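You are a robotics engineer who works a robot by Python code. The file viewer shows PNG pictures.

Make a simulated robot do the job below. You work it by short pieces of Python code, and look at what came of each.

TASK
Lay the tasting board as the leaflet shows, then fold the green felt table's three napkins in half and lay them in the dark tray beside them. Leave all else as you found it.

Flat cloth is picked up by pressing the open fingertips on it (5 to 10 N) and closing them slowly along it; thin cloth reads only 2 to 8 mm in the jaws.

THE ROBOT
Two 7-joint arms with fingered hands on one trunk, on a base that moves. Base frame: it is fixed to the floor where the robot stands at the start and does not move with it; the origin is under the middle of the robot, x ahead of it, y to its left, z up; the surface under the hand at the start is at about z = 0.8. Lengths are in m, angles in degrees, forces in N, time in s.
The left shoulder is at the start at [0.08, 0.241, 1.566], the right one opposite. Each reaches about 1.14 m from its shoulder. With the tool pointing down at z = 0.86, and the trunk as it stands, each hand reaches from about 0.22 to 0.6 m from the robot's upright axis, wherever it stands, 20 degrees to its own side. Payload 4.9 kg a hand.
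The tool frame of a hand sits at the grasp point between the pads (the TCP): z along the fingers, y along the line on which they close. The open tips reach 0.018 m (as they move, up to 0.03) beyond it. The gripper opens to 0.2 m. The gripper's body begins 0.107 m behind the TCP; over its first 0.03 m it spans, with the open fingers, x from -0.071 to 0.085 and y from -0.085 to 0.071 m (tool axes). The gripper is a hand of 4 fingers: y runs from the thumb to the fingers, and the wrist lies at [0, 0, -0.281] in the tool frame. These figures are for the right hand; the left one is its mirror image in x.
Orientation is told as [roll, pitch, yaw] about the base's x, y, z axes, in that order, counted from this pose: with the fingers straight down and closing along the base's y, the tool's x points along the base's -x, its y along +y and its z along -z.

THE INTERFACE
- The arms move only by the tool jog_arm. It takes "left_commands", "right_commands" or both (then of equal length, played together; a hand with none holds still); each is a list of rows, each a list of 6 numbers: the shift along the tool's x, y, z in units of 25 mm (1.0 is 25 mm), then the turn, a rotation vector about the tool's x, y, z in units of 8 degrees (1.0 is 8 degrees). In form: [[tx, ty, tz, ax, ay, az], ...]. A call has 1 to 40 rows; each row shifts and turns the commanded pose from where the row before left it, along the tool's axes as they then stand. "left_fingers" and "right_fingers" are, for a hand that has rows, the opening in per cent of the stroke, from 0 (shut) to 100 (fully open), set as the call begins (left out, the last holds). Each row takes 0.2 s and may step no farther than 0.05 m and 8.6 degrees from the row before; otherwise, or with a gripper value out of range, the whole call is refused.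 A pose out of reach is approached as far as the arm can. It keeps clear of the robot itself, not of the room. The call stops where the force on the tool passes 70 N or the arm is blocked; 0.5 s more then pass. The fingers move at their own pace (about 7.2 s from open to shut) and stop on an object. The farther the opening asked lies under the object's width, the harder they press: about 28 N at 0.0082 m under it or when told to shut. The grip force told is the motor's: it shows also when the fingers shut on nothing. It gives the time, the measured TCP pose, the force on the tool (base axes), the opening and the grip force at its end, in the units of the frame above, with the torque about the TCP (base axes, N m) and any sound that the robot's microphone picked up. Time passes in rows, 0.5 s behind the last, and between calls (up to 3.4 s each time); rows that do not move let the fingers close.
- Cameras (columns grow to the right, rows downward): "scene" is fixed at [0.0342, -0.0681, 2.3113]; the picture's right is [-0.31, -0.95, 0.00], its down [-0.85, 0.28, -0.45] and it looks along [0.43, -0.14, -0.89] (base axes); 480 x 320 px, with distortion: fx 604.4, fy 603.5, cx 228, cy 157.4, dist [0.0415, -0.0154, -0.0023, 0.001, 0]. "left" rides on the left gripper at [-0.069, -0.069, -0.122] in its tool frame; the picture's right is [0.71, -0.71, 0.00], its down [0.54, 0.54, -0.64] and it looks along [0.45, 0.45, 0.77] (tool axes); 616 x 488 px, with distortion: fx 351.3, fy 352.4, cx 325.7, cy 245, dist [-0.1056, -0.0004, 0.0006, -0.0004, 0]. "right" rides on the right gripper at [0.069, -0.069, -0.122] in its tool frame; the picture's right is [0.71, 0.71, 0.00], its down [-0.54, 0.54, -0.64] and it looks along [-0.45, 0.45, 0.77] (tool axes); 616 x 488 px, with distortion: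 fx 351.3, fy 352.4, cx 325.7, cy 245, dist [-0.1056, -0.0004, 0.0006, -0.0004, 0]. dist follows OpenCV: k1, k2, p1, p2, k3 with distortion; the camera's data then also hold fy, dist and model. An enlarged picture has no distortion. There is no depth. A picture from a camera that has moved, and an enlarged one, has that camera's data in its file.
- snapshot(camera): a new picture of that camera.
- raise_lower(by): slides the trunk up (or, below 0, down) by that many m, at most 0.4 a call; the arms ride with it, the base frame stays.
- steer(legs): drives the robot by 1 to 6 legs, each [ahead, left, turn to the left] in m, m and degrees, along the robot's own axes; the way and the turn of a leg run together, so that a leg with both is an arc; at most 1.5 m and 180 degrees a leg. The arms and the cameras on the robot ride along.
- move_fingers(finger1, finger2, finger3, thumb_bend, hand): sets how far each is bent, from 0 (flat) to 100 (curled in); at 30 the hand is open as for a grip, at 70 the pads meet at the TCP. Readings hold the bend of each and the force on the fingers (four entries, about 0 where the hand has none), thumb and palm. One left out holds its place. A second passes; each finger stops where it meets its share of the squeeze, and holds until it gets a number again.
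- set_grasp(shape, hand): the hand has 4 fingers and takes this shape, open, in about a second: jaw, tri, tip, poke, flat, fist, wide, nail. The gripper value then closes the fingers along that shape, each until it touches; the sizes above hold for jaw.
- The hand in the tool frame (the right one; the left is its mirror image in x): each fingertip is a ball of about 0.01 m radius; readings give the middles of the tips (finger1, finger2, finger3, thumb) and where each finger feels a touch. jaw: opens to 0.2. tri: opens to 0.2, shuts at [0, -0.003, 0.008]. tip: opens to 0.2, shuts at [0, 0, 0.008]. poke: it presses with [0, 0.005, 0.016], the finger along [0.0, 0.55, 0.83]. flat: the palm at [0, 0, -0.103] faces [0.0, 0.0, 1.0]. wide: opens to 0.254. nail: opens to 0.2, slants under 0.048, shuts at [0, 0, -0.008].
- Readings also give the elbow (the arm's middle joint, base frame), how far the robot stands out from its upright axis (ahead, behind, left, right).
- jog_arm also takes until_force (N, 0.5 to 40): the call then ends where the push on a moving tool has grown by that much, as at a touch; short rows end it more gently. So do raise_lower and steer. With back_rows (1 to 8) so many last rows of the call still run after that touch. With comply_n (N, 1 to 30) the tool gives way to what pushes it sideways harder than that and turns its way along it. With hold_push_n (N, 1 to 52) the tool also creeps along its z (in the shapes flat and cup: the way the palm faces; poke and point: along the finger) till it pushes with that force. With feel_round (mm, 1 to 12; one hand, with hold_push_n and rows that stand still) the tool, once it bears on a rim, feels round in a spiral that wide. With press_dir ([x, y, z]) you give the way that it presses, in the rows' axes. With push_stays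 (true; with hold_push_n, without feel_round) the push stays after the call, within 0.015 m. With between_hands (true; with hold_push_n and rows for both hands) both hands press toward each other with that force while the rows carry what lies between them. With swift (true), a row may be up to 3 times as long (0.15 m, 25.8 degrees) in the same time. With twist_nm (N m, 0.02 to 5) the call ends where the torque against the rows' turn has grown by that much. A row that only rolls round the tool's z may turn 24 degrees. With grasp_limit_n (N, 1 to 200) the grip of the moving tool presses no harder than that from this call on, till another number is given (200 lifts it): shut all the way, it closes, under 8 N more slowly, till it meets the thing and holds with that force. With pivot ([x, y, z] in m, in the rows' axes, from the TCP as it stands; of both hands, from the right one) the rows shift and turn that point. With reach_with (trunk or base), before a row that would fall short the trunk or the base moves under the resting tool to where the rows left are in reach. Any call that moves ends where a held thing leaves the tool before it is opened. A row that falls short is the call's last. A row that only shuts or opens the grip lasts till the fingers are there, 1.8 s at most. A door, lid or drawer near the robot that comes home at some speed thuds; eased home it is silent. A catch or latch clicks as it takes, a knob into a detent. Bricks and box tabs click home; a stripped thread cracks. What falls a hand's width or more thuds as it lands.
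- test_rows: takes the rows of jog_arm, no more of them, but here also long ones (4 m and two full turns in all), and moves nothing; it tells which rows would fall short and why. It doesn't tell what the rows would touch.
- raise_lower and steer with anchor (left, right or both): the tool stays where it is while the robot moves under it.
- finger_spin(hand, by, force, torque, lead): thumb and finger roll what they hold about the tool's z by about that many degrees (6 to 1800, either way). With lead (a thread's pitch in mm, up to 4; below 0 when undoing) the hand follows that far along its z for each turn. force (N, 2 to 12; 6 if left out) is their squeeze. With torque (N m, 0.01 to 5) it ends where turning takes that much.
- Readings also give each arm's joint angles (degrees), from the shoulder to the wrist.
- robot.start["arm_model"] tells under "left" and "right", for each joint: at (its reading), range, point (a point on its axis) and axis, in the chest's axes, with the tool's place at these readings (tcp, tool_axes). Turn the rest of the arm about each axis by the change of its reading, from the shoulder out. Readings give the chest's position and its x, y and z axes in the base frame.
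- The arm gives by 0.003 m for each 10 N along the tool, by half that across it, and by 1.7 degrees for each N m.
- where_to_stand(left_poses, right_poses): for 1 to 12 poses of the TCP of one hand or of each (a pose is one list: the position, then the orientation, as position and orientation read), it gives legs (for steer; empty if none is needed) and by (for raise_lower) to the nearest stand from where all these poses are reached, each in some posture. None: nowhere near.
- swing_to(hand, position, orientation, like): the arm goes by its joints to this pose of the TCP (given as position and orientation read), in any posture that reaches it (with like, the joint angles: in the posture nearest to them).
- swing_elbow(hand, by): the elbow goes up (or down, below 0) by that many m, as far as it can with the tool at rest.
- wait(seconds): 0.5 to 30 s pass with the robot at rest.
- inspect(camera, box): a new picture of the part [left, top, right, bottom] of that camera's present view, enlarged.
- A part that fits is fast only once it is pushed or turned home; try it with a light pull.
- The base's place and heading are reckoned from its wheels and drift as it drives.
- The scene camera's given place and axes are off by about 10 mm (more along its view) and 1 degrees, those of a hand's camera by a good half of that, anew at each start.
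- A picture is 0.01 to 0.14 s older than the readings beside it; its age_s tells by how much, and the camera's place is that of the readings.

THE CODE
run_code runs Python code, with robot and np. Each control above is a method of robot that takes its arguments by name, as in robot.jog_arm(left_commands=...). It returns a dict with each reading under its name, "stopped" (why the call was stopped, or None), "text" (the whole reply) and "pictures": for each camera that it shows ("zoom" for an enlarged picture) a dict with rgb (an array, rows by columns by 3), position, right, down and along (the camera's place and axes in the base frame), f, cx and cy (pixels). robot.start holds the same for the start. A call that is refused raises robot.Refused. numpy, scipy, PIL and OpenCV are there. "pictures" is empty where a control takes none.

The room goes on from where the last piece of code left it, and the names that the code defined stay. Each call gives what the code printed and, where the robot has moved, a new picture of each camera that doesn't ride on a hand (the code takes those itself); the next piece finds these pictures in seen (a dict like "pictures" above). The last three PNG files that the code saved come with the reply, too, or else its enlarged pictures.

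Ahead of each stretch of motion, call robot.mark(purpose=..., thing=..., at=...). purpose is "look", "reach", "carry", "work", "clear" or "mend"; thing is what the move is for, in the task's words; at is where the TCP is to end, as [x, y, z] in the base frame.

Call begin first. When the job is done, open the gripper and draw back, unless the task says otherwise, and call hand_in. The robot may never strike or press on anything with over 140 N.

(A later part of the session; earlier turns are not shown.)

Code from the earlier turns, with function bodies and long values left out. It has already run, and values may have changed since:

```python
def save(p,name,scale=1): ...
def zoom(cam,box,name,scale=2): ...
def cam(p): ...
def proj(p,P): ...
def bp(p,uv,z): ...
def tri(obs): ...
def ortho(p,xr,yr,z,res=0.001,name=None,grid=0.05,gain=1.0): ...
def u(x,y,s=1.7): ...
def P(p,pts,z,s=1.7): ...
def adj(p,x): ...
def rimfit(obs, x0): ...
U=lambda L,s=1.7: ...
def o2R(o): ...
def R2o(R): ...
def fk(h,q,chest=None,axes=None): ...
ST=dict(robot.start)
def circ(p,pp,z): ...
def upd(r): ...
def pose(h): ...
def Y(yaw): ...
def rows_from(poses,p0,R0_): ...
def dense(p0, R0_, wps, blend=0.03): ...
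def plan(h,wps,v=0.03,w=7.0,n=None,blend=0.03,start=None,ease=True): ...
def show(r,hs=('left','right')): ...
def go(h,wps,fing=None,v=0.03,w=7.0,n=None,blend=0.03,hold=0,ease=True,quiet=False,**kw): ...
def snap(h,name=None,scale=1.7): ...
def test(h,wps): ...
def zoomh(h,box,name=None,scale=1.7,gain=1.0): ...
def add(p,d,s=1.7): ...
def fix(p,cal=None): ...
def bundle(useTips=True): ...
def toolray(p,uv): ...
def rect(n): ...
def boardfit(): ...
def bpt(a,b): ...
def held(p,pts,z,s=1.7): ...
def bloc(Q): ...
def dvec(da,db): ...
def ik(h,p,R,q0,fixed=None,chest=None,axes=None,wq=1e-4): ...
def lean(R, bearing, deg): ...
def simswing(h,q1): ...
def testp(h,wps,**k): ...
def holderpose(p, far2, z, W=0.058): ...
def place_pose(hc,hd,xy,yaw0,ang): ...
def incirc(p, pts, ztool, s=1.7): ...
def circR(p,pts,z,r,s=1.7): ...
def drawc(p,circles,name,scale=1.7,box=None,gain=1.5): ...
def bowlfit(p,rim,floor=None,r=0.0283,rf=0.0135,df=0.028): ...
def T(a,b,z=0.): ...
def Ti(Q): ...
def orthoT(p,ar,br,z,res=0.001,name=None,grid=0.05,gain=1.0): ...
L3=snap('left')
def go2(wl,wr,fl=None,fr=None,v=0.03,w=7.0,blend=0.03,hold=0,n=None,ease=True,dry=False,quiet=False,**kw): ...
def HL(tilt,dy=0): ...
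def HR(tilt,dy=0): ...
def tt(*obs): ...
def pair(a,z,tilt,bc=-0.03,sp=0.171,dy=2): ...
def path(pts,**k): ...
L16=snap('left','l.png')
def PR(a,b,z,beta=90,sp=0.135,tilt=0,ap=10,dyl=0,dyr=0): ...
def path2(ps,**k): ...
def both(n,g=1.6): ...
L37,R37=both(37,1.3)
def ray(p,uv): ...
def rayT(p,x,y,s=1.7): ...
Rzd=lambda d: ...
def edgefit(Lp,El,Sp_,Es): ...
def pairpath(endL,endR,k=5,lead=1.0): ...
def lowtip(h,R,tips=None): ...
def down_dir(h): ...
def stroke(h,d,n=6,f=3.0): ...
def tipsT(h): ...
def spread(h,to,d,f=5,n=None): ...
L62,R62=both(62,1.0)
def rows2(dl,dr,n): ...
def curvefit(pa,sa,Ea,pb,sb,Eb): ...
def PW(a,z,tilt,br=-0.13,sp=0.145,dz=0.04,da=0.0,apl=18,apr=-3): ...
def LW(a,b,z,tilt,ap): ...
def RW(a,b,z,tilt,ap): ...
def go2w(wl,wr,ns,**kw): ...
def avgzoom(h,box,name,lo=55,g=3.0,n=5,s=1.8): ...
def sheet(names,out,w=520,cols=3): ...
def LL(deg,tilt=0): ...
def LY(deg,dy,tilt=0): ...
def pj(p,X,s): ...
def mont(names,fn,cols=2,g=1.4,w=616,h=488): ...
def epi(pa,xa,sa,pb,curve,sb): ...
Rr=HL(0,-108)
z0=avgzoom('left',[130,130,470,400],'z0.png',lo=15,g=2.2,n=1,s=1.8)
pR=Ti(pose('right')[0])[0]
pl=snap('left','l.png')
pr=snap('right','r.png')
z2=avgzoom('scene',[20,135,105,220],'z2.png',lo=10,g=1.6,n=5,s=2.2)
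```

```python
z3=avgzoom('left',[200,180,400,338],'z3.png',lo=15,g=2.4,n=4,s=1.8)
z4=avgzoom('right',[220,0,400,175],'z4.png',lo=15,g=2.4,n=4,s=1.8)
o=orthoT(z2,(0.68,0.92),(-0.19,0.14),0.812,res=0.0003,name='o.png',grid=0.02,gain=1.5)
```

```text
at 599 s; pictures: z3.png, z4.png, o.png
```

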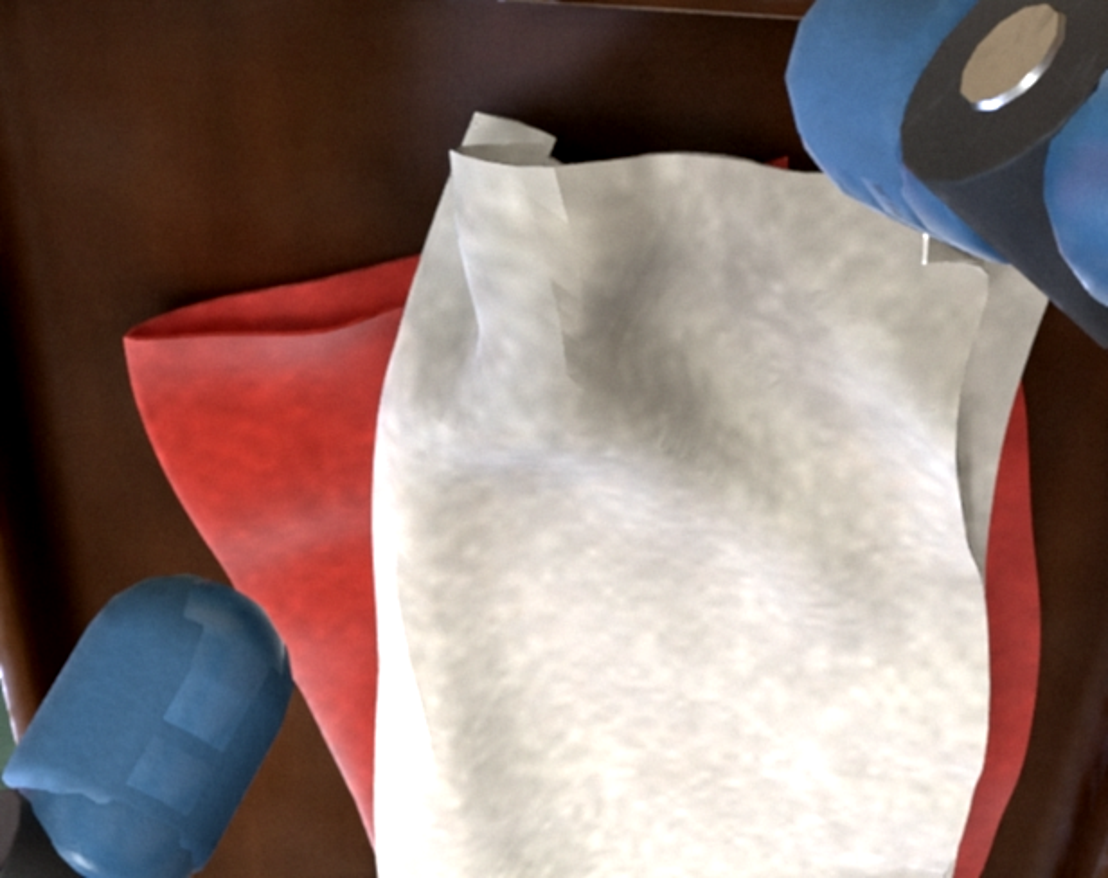

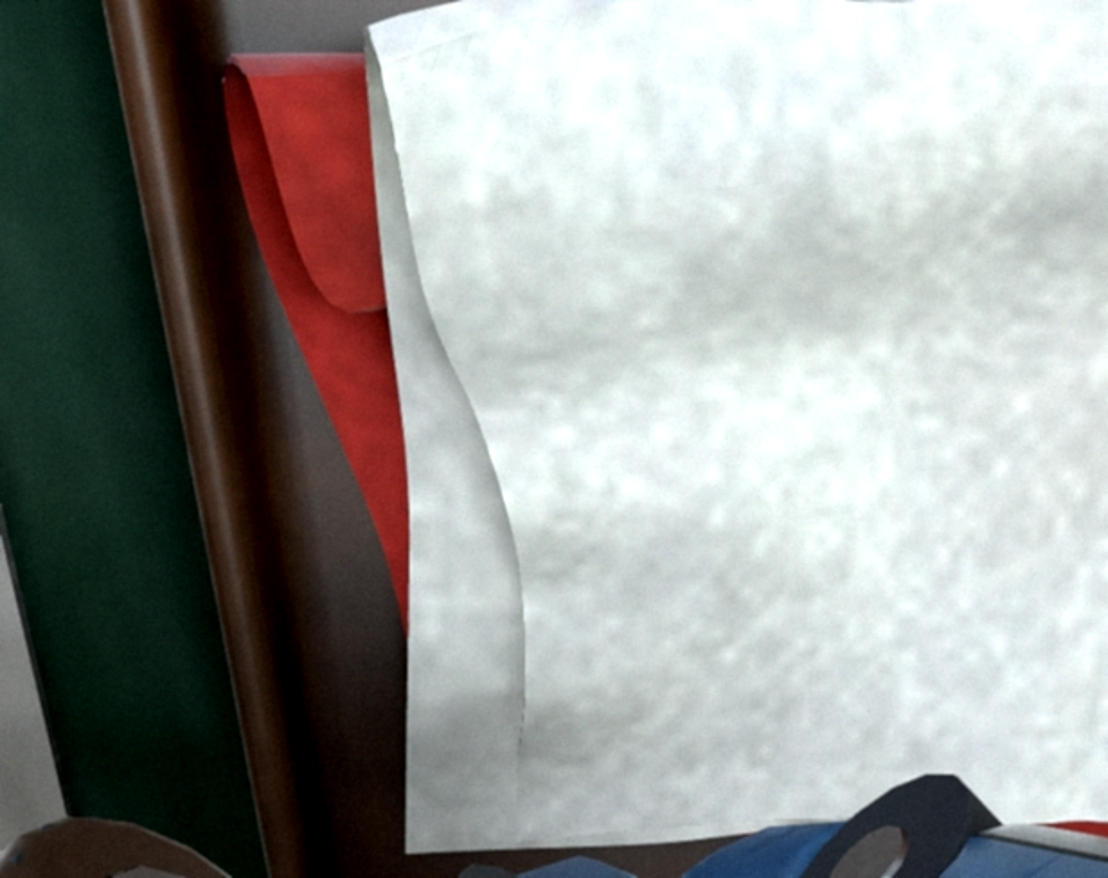

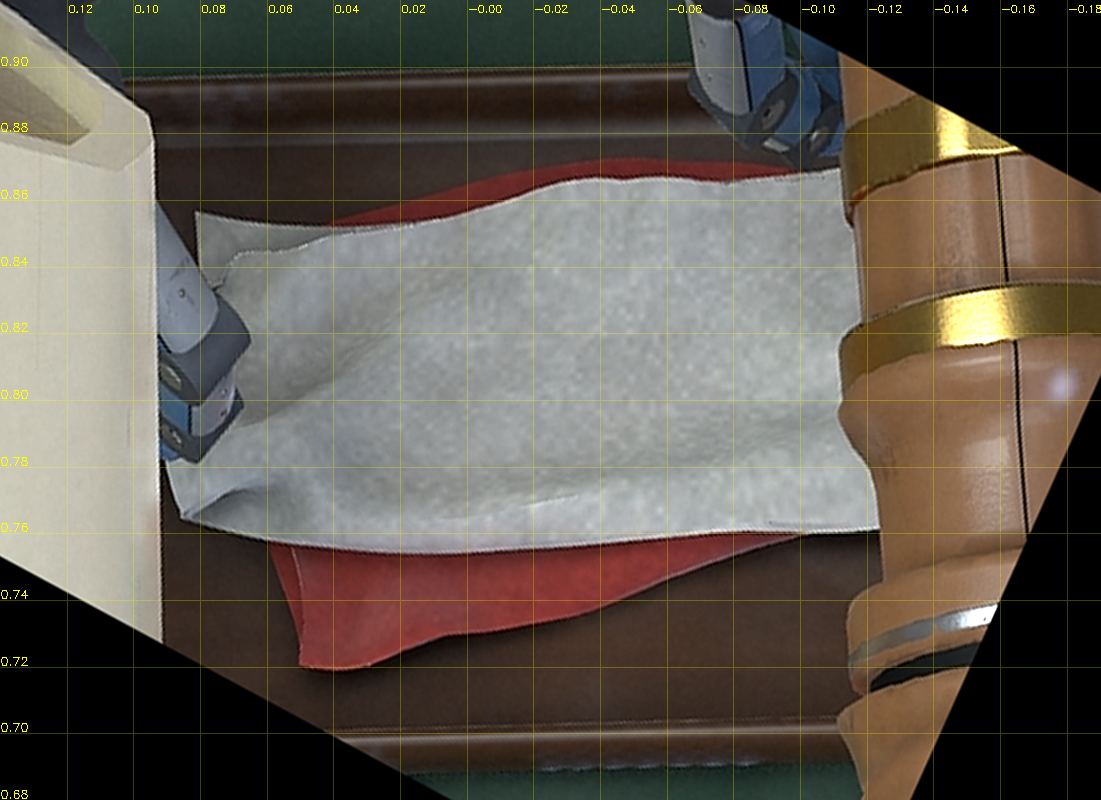

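```python
mont(['R59','R60','L60','L61','S60','S62'],'m1.png',g=1.5)
for nme in ['R60']:
    p=globals()[nme]
    orthoT(p,(0.68,0.92),(-0.19,0.14),0.811,res=0.0003,name='o1.png',grid=0.02,gain=1.8)
orthoT(pr,(0.68,0.92),(-0.19,0.14),0.811,res=0.0003,name='o2.png',grid=0.02,gain=1.8);
```

```text
at 599 s; pictures: m1.png, o1.png, o2.png
```

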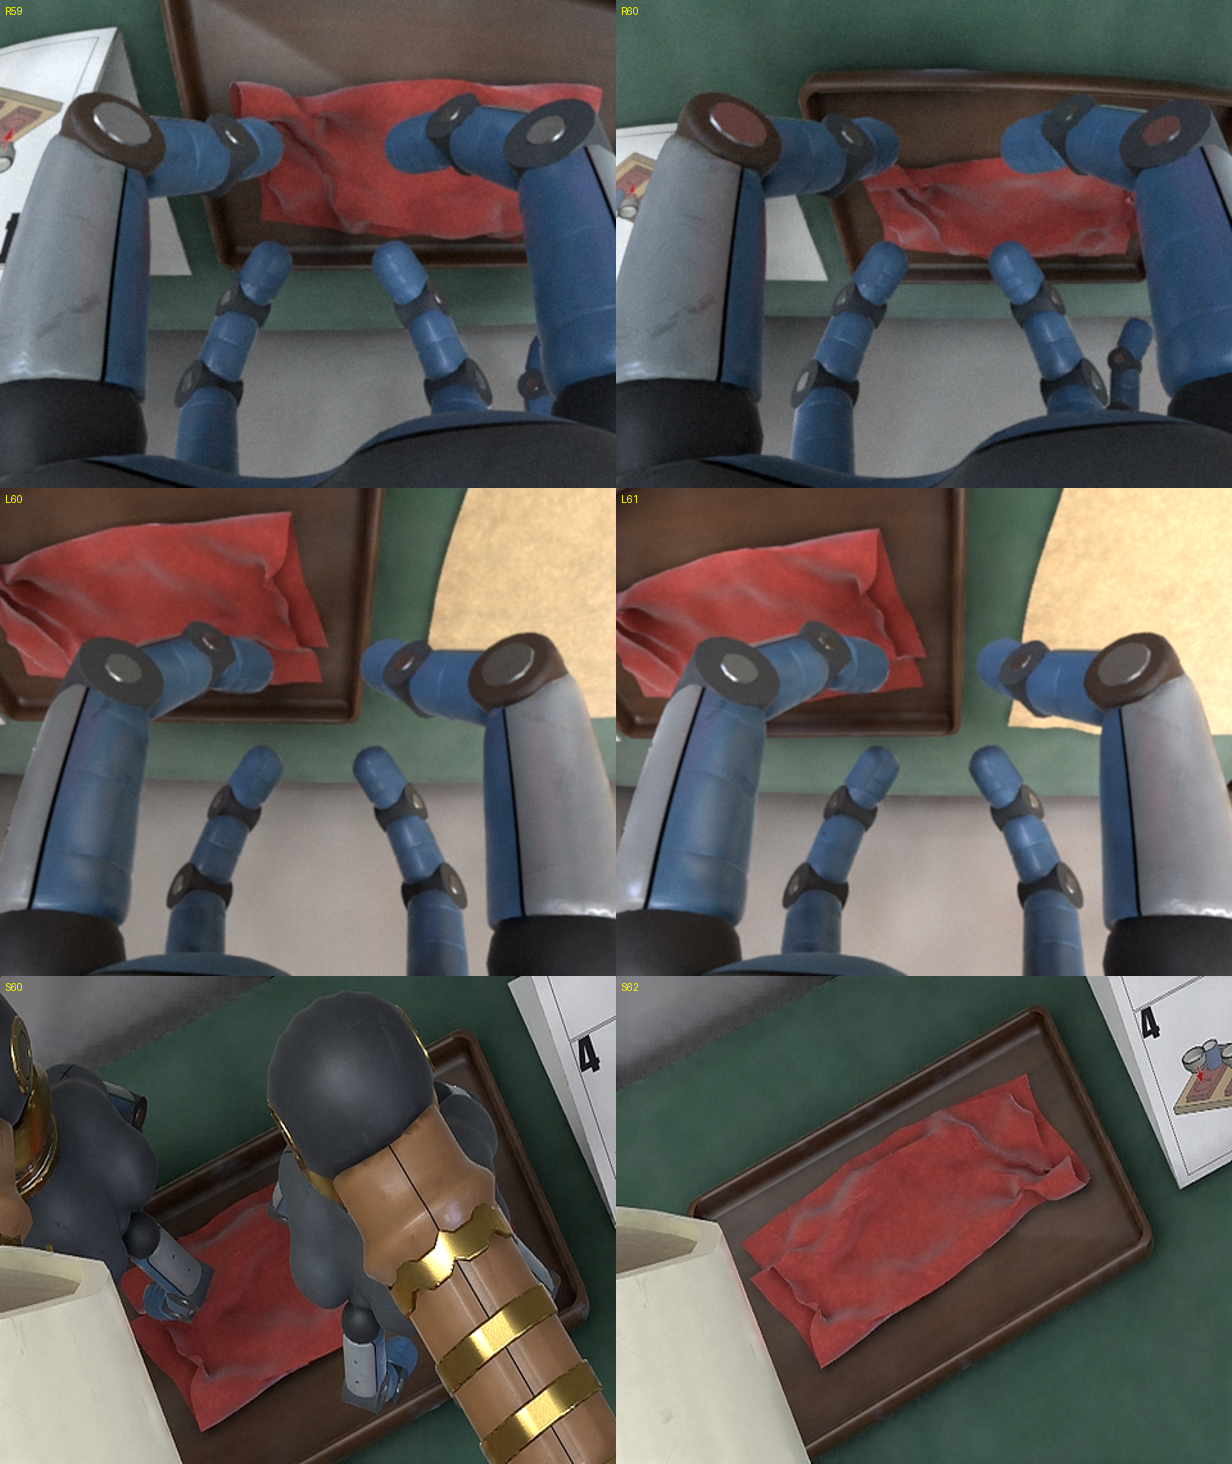

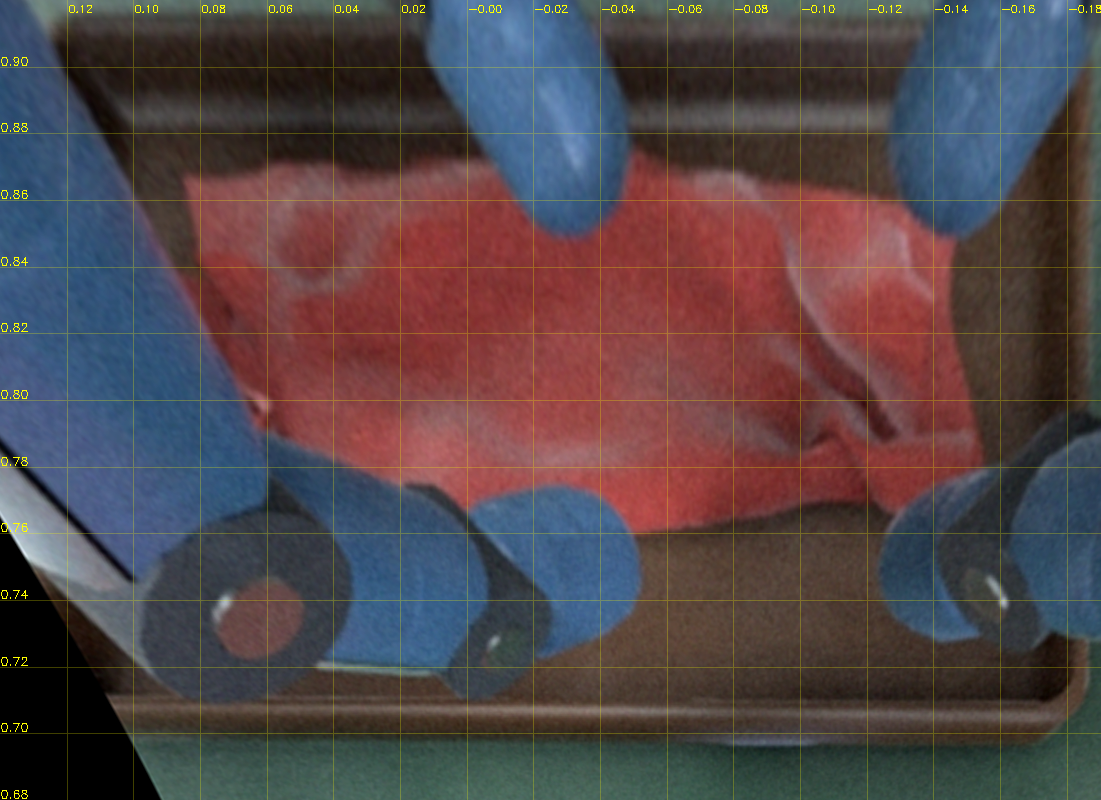

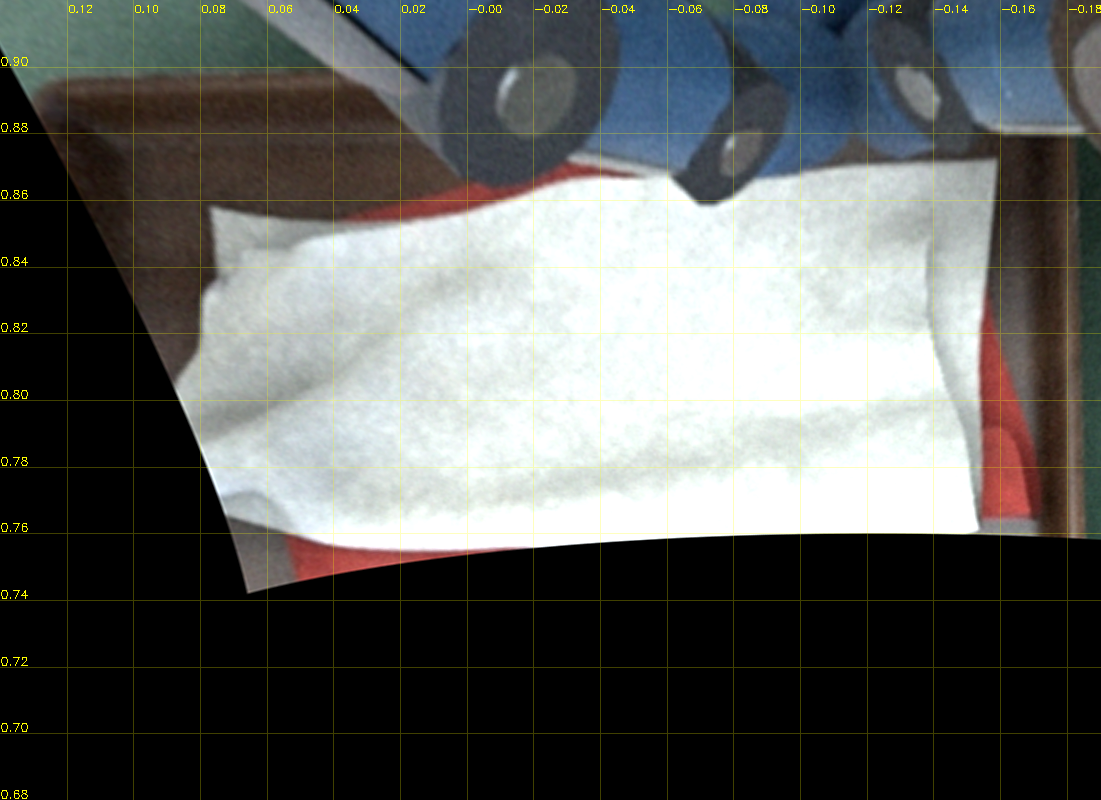

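```python
mont(['L16','L37','L62','L3'],'m1.png',g=1.3)
```

```text
at 599 s; pictures: m1.png
```

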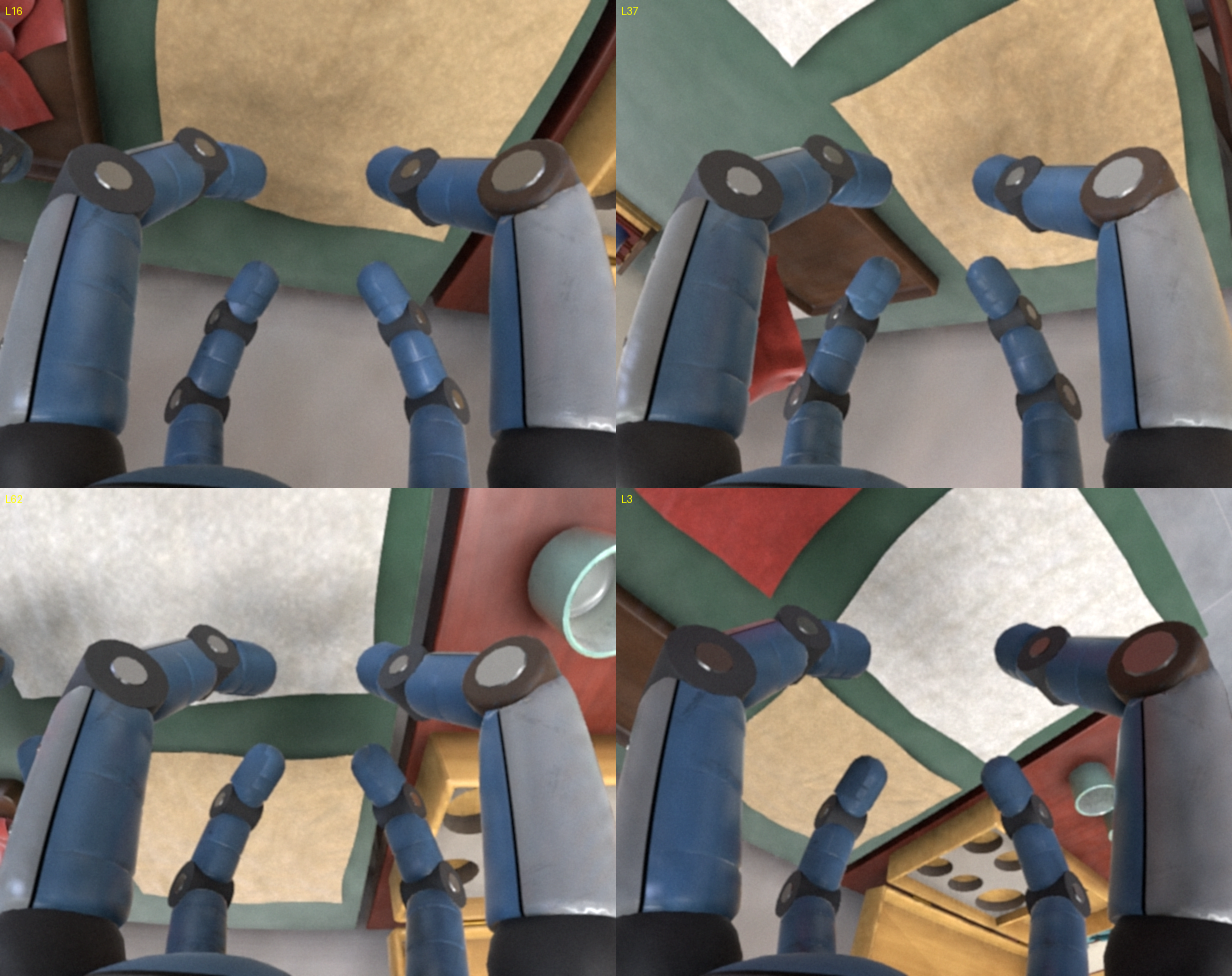

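```python
print(tt((L62,(448,297),1.0),(L3,(384,334),1.0)))
print(tt((L62,(405,407),1.0),(L3,(277,394),1.0)))
print('tan right corners now',Ti(P(fix(pl),[(167,108),(814,197),(330,125),(500,160),(650,178)],0.803,1.7)))
o=orthoT(L16,(0.62,0.95),(0.12,0.50),0.803,res=0.0004,name='o1.png',grid=0.02,gain=1.2)
o=orthoT(L37,(0.62,0.95),(0.12,0.50),0.803,res=0.0004,name='o2.png',grid=0.02,gain=1.2)
print(HL(0).round(3),HR(0).round(3))
```

```text
(array([0.6238, 0.4574, 0.8577]), np.float64(0.0018))
(array([0.8618, 0.4822, 0.826 ]), np.float64(0.0119))
tan right corners now [[0.6432 0.1765 0.803 ]
 [0.8951 0.1634 0.803 ]
 [0.7061 0.1722 0.803 ]
 [0.7698 0.1638 0.803 ]
 [0.8278 0.1627 0.803 ]]
[[ 0.571  0.821  0.   ]
 [ 0.821 -0.571  0.   ]
 [ 0.     0.    -1.   ]] [[-0.821  0.571  0.   ]
 [ 0.571  0.821  0.   ]
 [ 0.     0.    -1.   ]]
at 599 s; pictures: o1.png, o2.png
```

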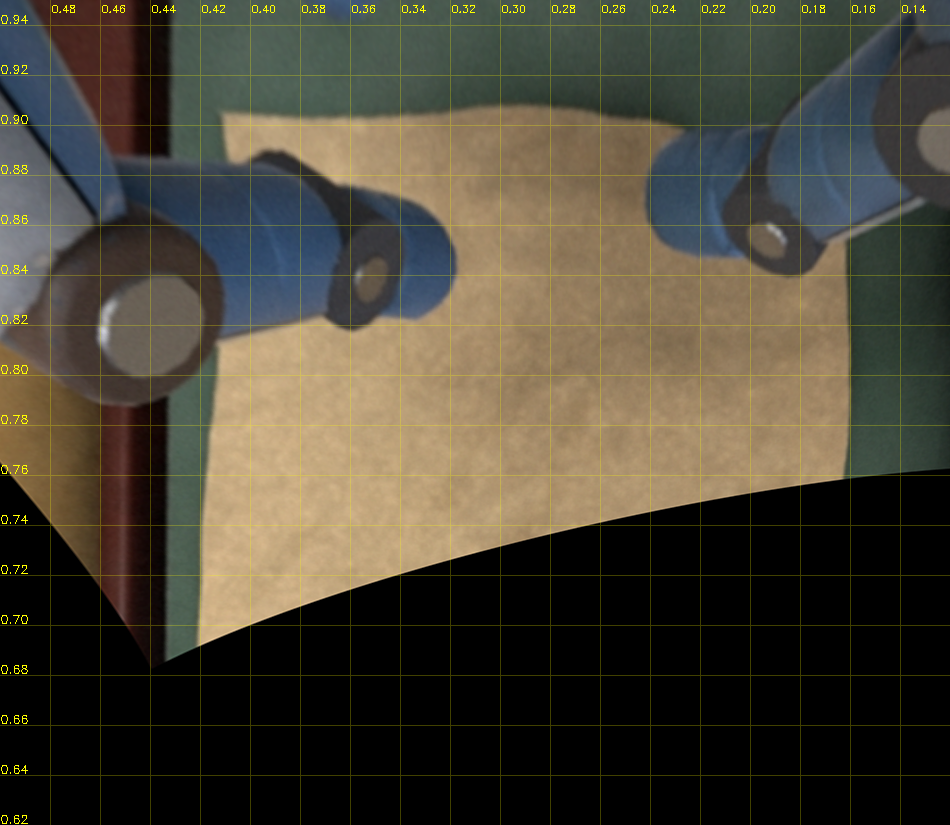

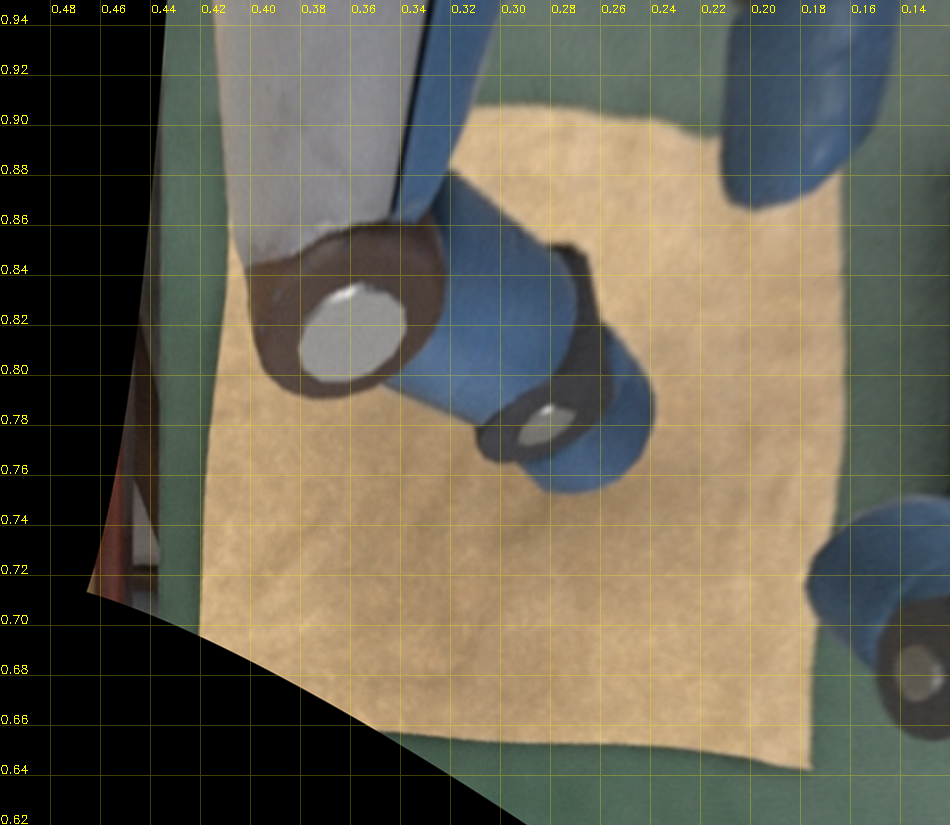

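```python
RtR=lean(HR(0,-2.5),10.2-92.5,8); RtL=lean(HL(0,-2.5),10.2+87.5,8)
robot.mark(purpose='reach',thing='tan napkin',at=[float(x) for x in T(0.771,0.177,0.823)])
wl=[(T(0.782,0.378,0.925),HL(0,-2.5))]; wr=[(T(0.785,0.12,0.925),lean(HR(0,-2),10.2-92.5,6)),(T(0.771,0.177,0.865),RtR)]
print(go2(wl,wr,n=17,dry=True,blend=0.04))
go2(wl,wr,fl=34,fr=34,n=17,blend=0.04)
print(tipsT('right')); print(tipsT('left'))
pl=snap('left','l.png'); pr=snap('right','r.png')
```

```text
(17, ['every row is in reach'])
t 604.0 stopped None chest z 1.5376
left [0.7025, 0.5106, 0.9257] [0.0, 0.0, -127.4] F [1.0, 0.7, -0.9] w 0.0681 g 0.0 elbow [0.301, 0.415, 1.132]
   q [5.4, 20.0, -2.3, 86.6, 0.8, -106.3, -50.6] ff [0.0, 0.0, 0.0, 0.0, 0.0, 0.0] tips [[-0.0425, -0.0003, 0.0082], [-0.0006, 0.0425, 0.0087], [0.0444, -0.0005, 0.0084], [-0.0001, -0.0435, 0.0075]]
right [0.7282, 0.3101, 0.8651] [-5.8, -5.4, -37.1] F [0.2, 0.0, -1.2] w 0.0693 g 0.0 elbow [0.43, 0.052, 1.187]
   q [-22.5, 33.6, -16.4, 57.6, 2.9, -95.0, -6.4] ff [0.1, 0.1, 0.1, 0.0, 0.0, 0.1] tips [[0.0441, 0.0, 0.0076], [-0.0005, 0.0446, 0.0071], [-0.0439, 0.0, 0.0079], [-0.0002, -0.0446, 0.0074]]
  + left joints allow a turn about the tool's z of [130.0, -270.0]
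  + right joints allow a turn about the tool's z of [190.0, -180.0]
T [[0.7818 0.3781 0.9257]] [[0.7716 0.1762 0.8651]]
[[0.7417 0.2075 0.8534]
 [0.8048 0.2047 0.8536]
 [0.8012 0.143  0.8614]
 [0.7388 0.1453 0.8623]]
[[0.7502 0.3497 0.9175]
 [0.81   0.3463 0.917 ]
 [0.8143 0.4084 0.9173]
 [0.7524 0.4102 0.9182]]
at 604 s; pictures: scene, l.png, r.png
```

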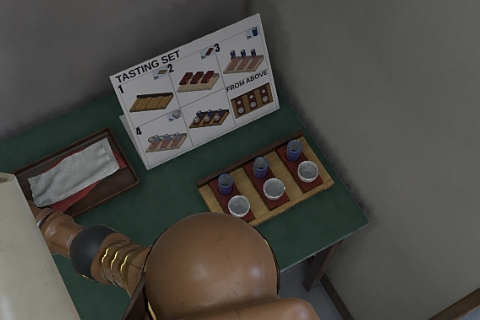

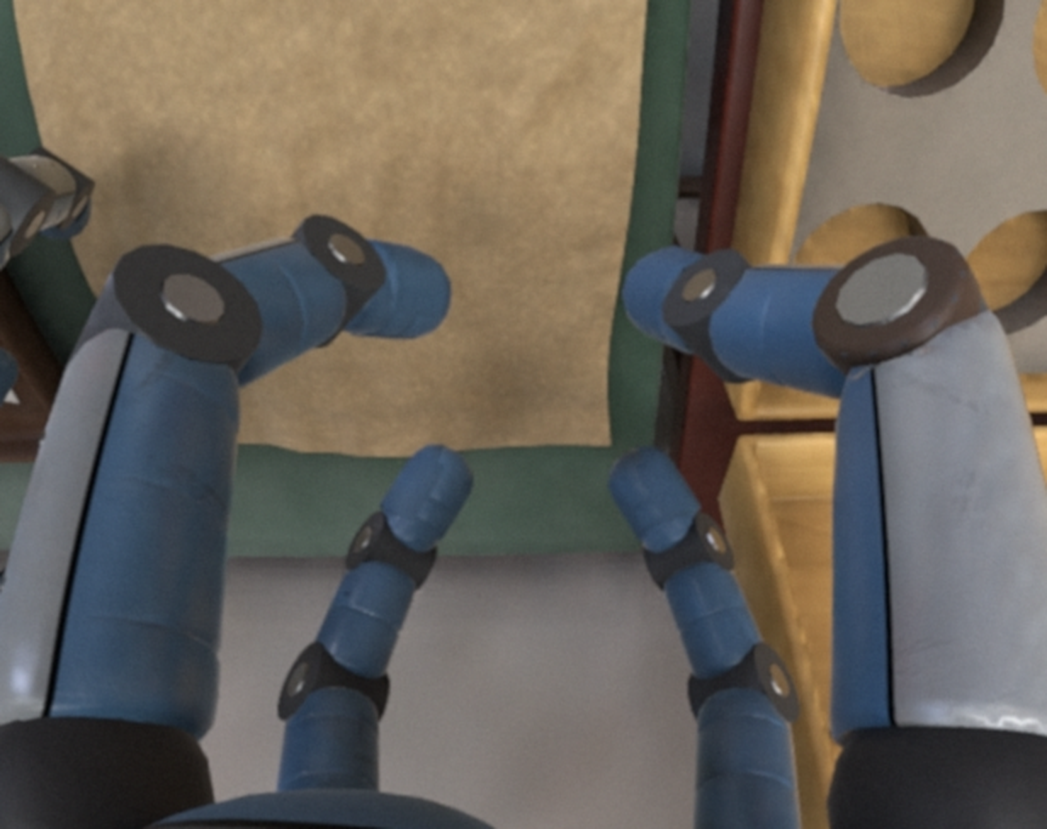

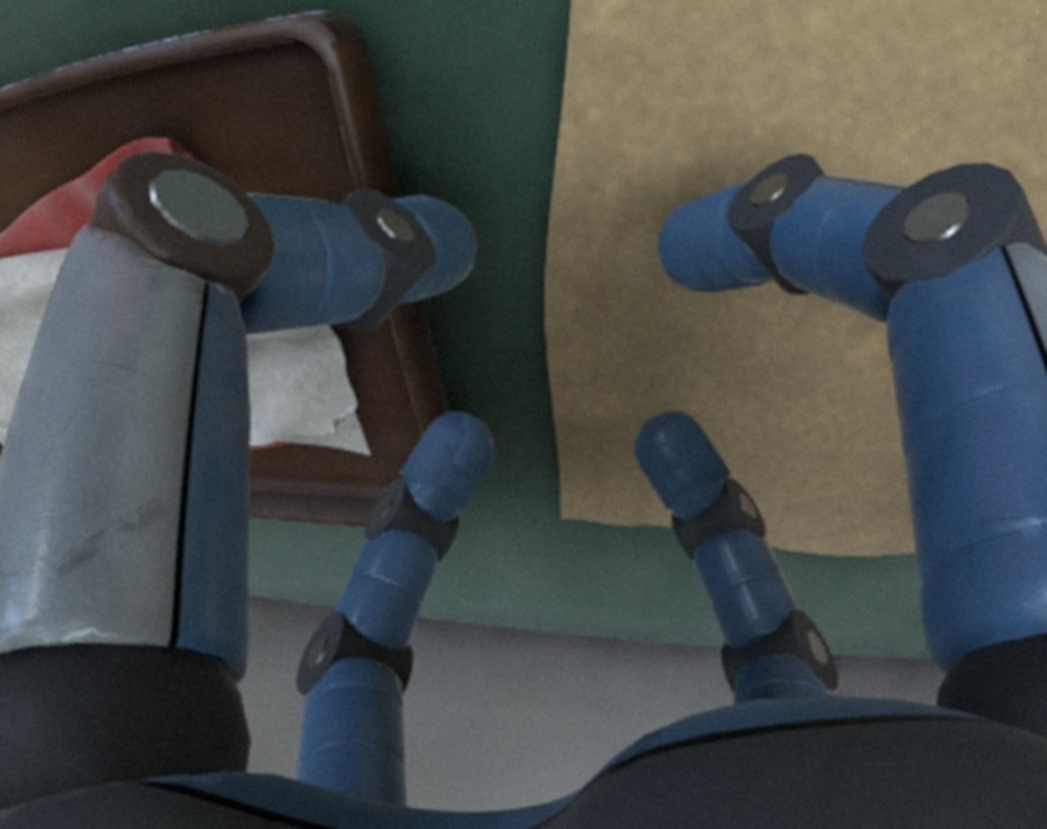

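```python
zs=avgzoom('scene',[15,115,150,235],'z2.png',lo=10,g=1.6,n=5,s=2.2)
print(Ti(P(fix(pr),[(562,517),(670,527),(790,550),(546,300)],0.803,1.7)))
go('right',[(T(0.771,0.177,0.830),RtR)],v=0.012,quiet=True)
go('right',[(T(0.771,0.177,0.820),RtR)],v=0.002,ease=False,until_force=6,quiet=True)
print(ST['stopped'],tipsT('right'),ST['right_ft_force'])
r=upd(robot.jog_arm(right_commands=[[0.]*6]*3,hold_push_n=7,press_dir=down_dir('right')))
print(tipsT('right'),ST['right_ft_force'],Ti(pose('right')[0]))
pr=snap('right','r.png')
```

```text
[[0.8959 0.1631 0.803 ]
 [0.8978 0.2132 0.803 ]
 [0.9089 0.2699 0.803 ]
 [0.7833 0.162  0.803 ]]
stopped in row 5 (right hand): the force on the tool changed by as much as was asked; the commanded pose now lies on the row's line, as far along as the tool got [[0.7409 0.207  0.8115]
 [0.8024 0.2052 0.8116]
 [0.8005 0.1447 0.8203]
 [0.7381 0.1465 0.8207]] [-1.1, 1.0, 1.6]
[[0.7412 0.2074 0.811 ]
 [0.8028 0.2056 0.8111]
 [0.8008 0.145  0.8195]
 [0.7384 0.1468 0.82  ]] [-0.7, 0.4, 5.6] [[0.771  0.178  0.8232]]
at 608 s; pictures: scene, z2.png, r.png
```

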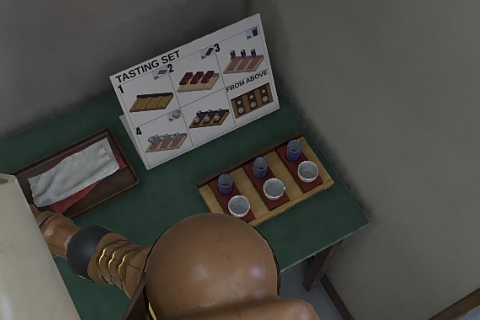

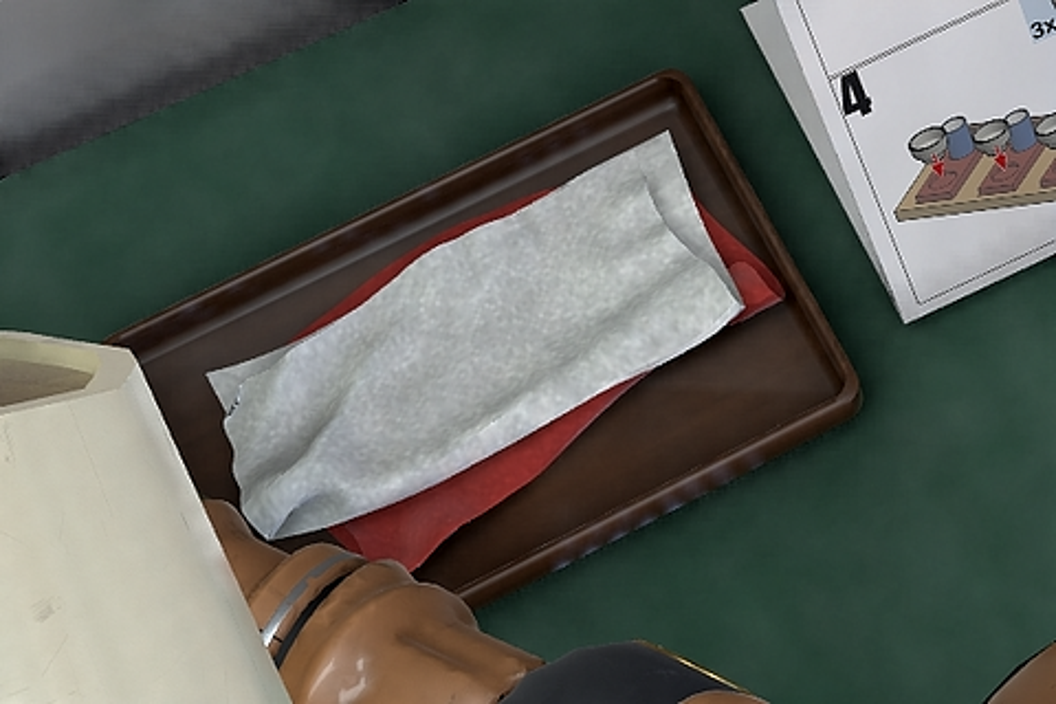

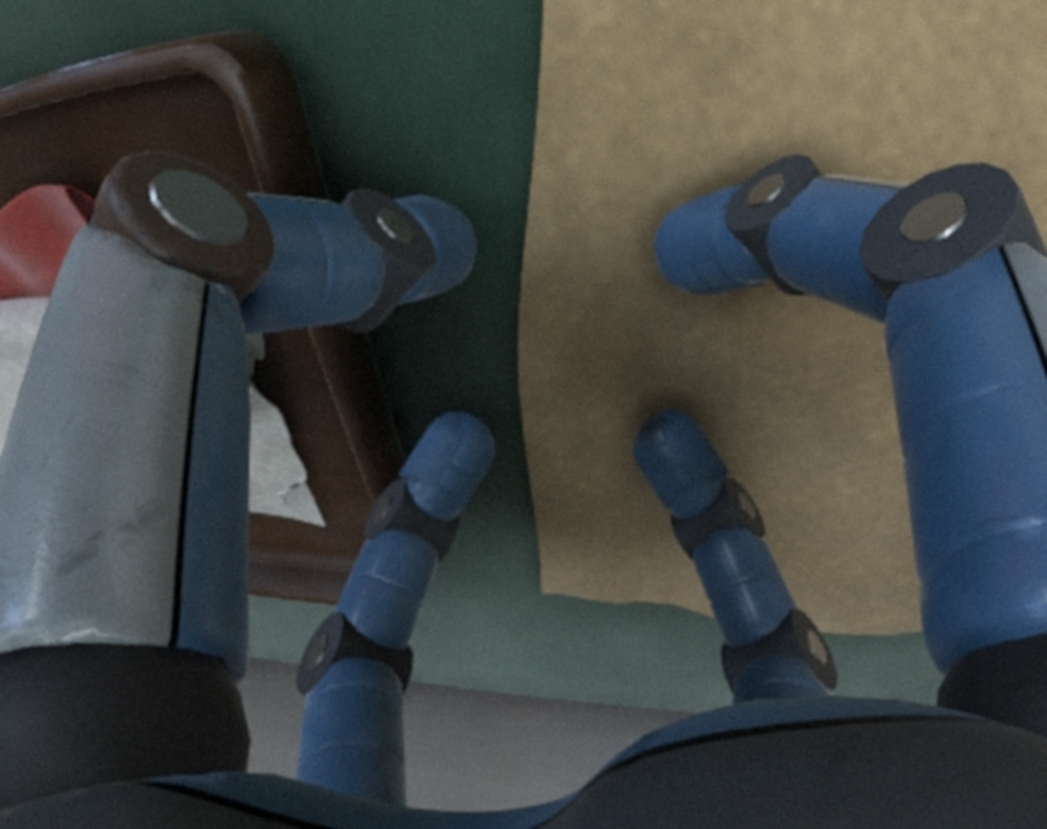

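```python
def closeon(h,to,d,f=7,n=None,extra=0):
    w0=ST[h+'_width']/0.002; n=n or int(np.ceil(abs(to-w0)*0.072/0.2))
    v=pose(h)[1].T@(T(d[0],d[1],d[2])-T(0,0,0))/0.025/n
    r=upd(robot.jog_arm(**{h+'_commands':[[float(x) for x in v]+[0,0,0]]*n+[[0.]*6]*extra,h+'_fingers':float(to)},hold_push_n=f,press_dir=down_dir(h)))
    print(h,r['stopped'],ST[h+'_ft_force'],ST[h+'_width'],ST[h+'_gripper_force'],Ti(pose(h)[0])); print(tipsT(h)); return r
robot.mark(purpose='work',thing='tan napkin',at=[float(x) for x in T(0.771,0.178,0.82)])
closeon('right',14,(0,0,-0.002))
pr=snap('right','r.png'); pl=snap('left','l.png')
```

```text
right None [-1.9, -0.7, 9.7] 0.0264 0.3 [[0.7716 0.1774 0.8166]]
[[0.7602 0.1887 0.811 ]
 [0.7821 0.1875 0.8103]
 [0.7858 0.1621 0.8119]
 [0.756  0.1622 0.8115]]
at 611 s; pictures: scene, r.png, l.png
```

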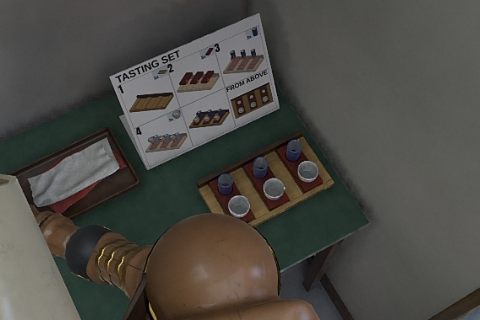

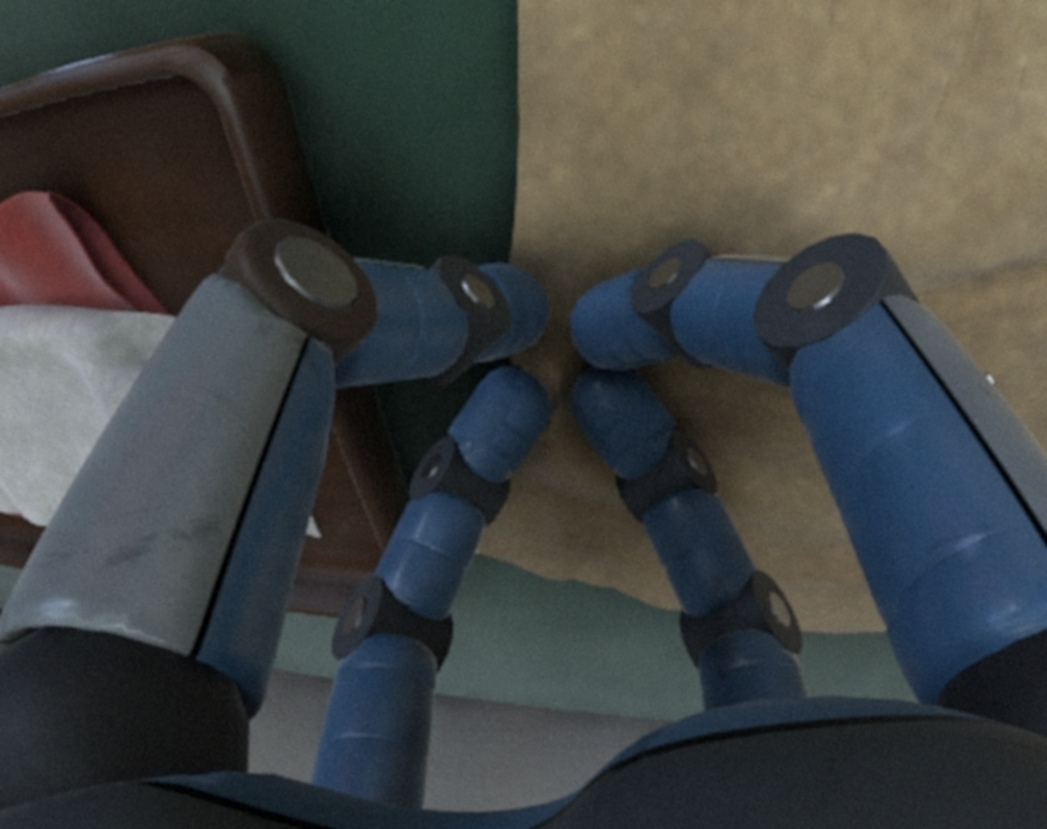

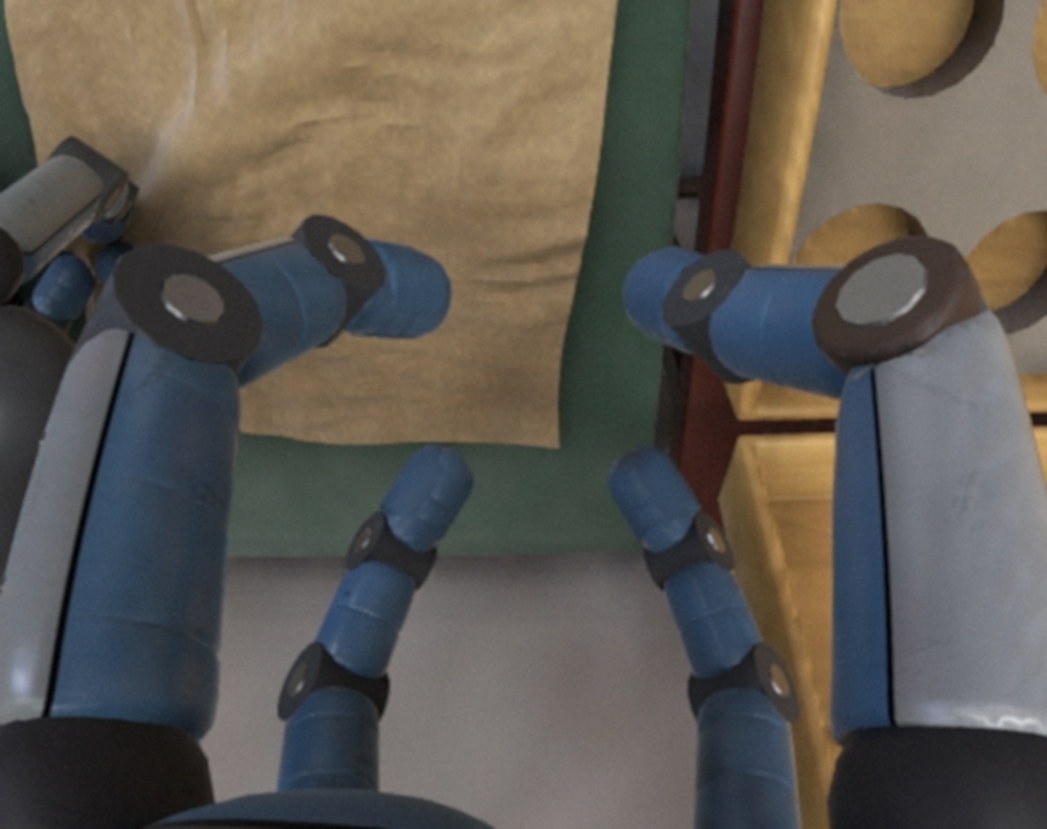

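```python
z1=avgzoom('right',[250,130,430,273],'z1.png',lo=10,g=2.6,n=1,s=1.8)
z1=avgzoom('right',[250,130,430,273],'z1.png',lo=10,g=2.6,n=5,s=1.8)
z2=avgzoom('left',[0,60,220,234],'z2.png',lo=10,g=1.8,n=4,s=1.8)
```

```text
at 611 s; pictures: z1.png, z2.png
```

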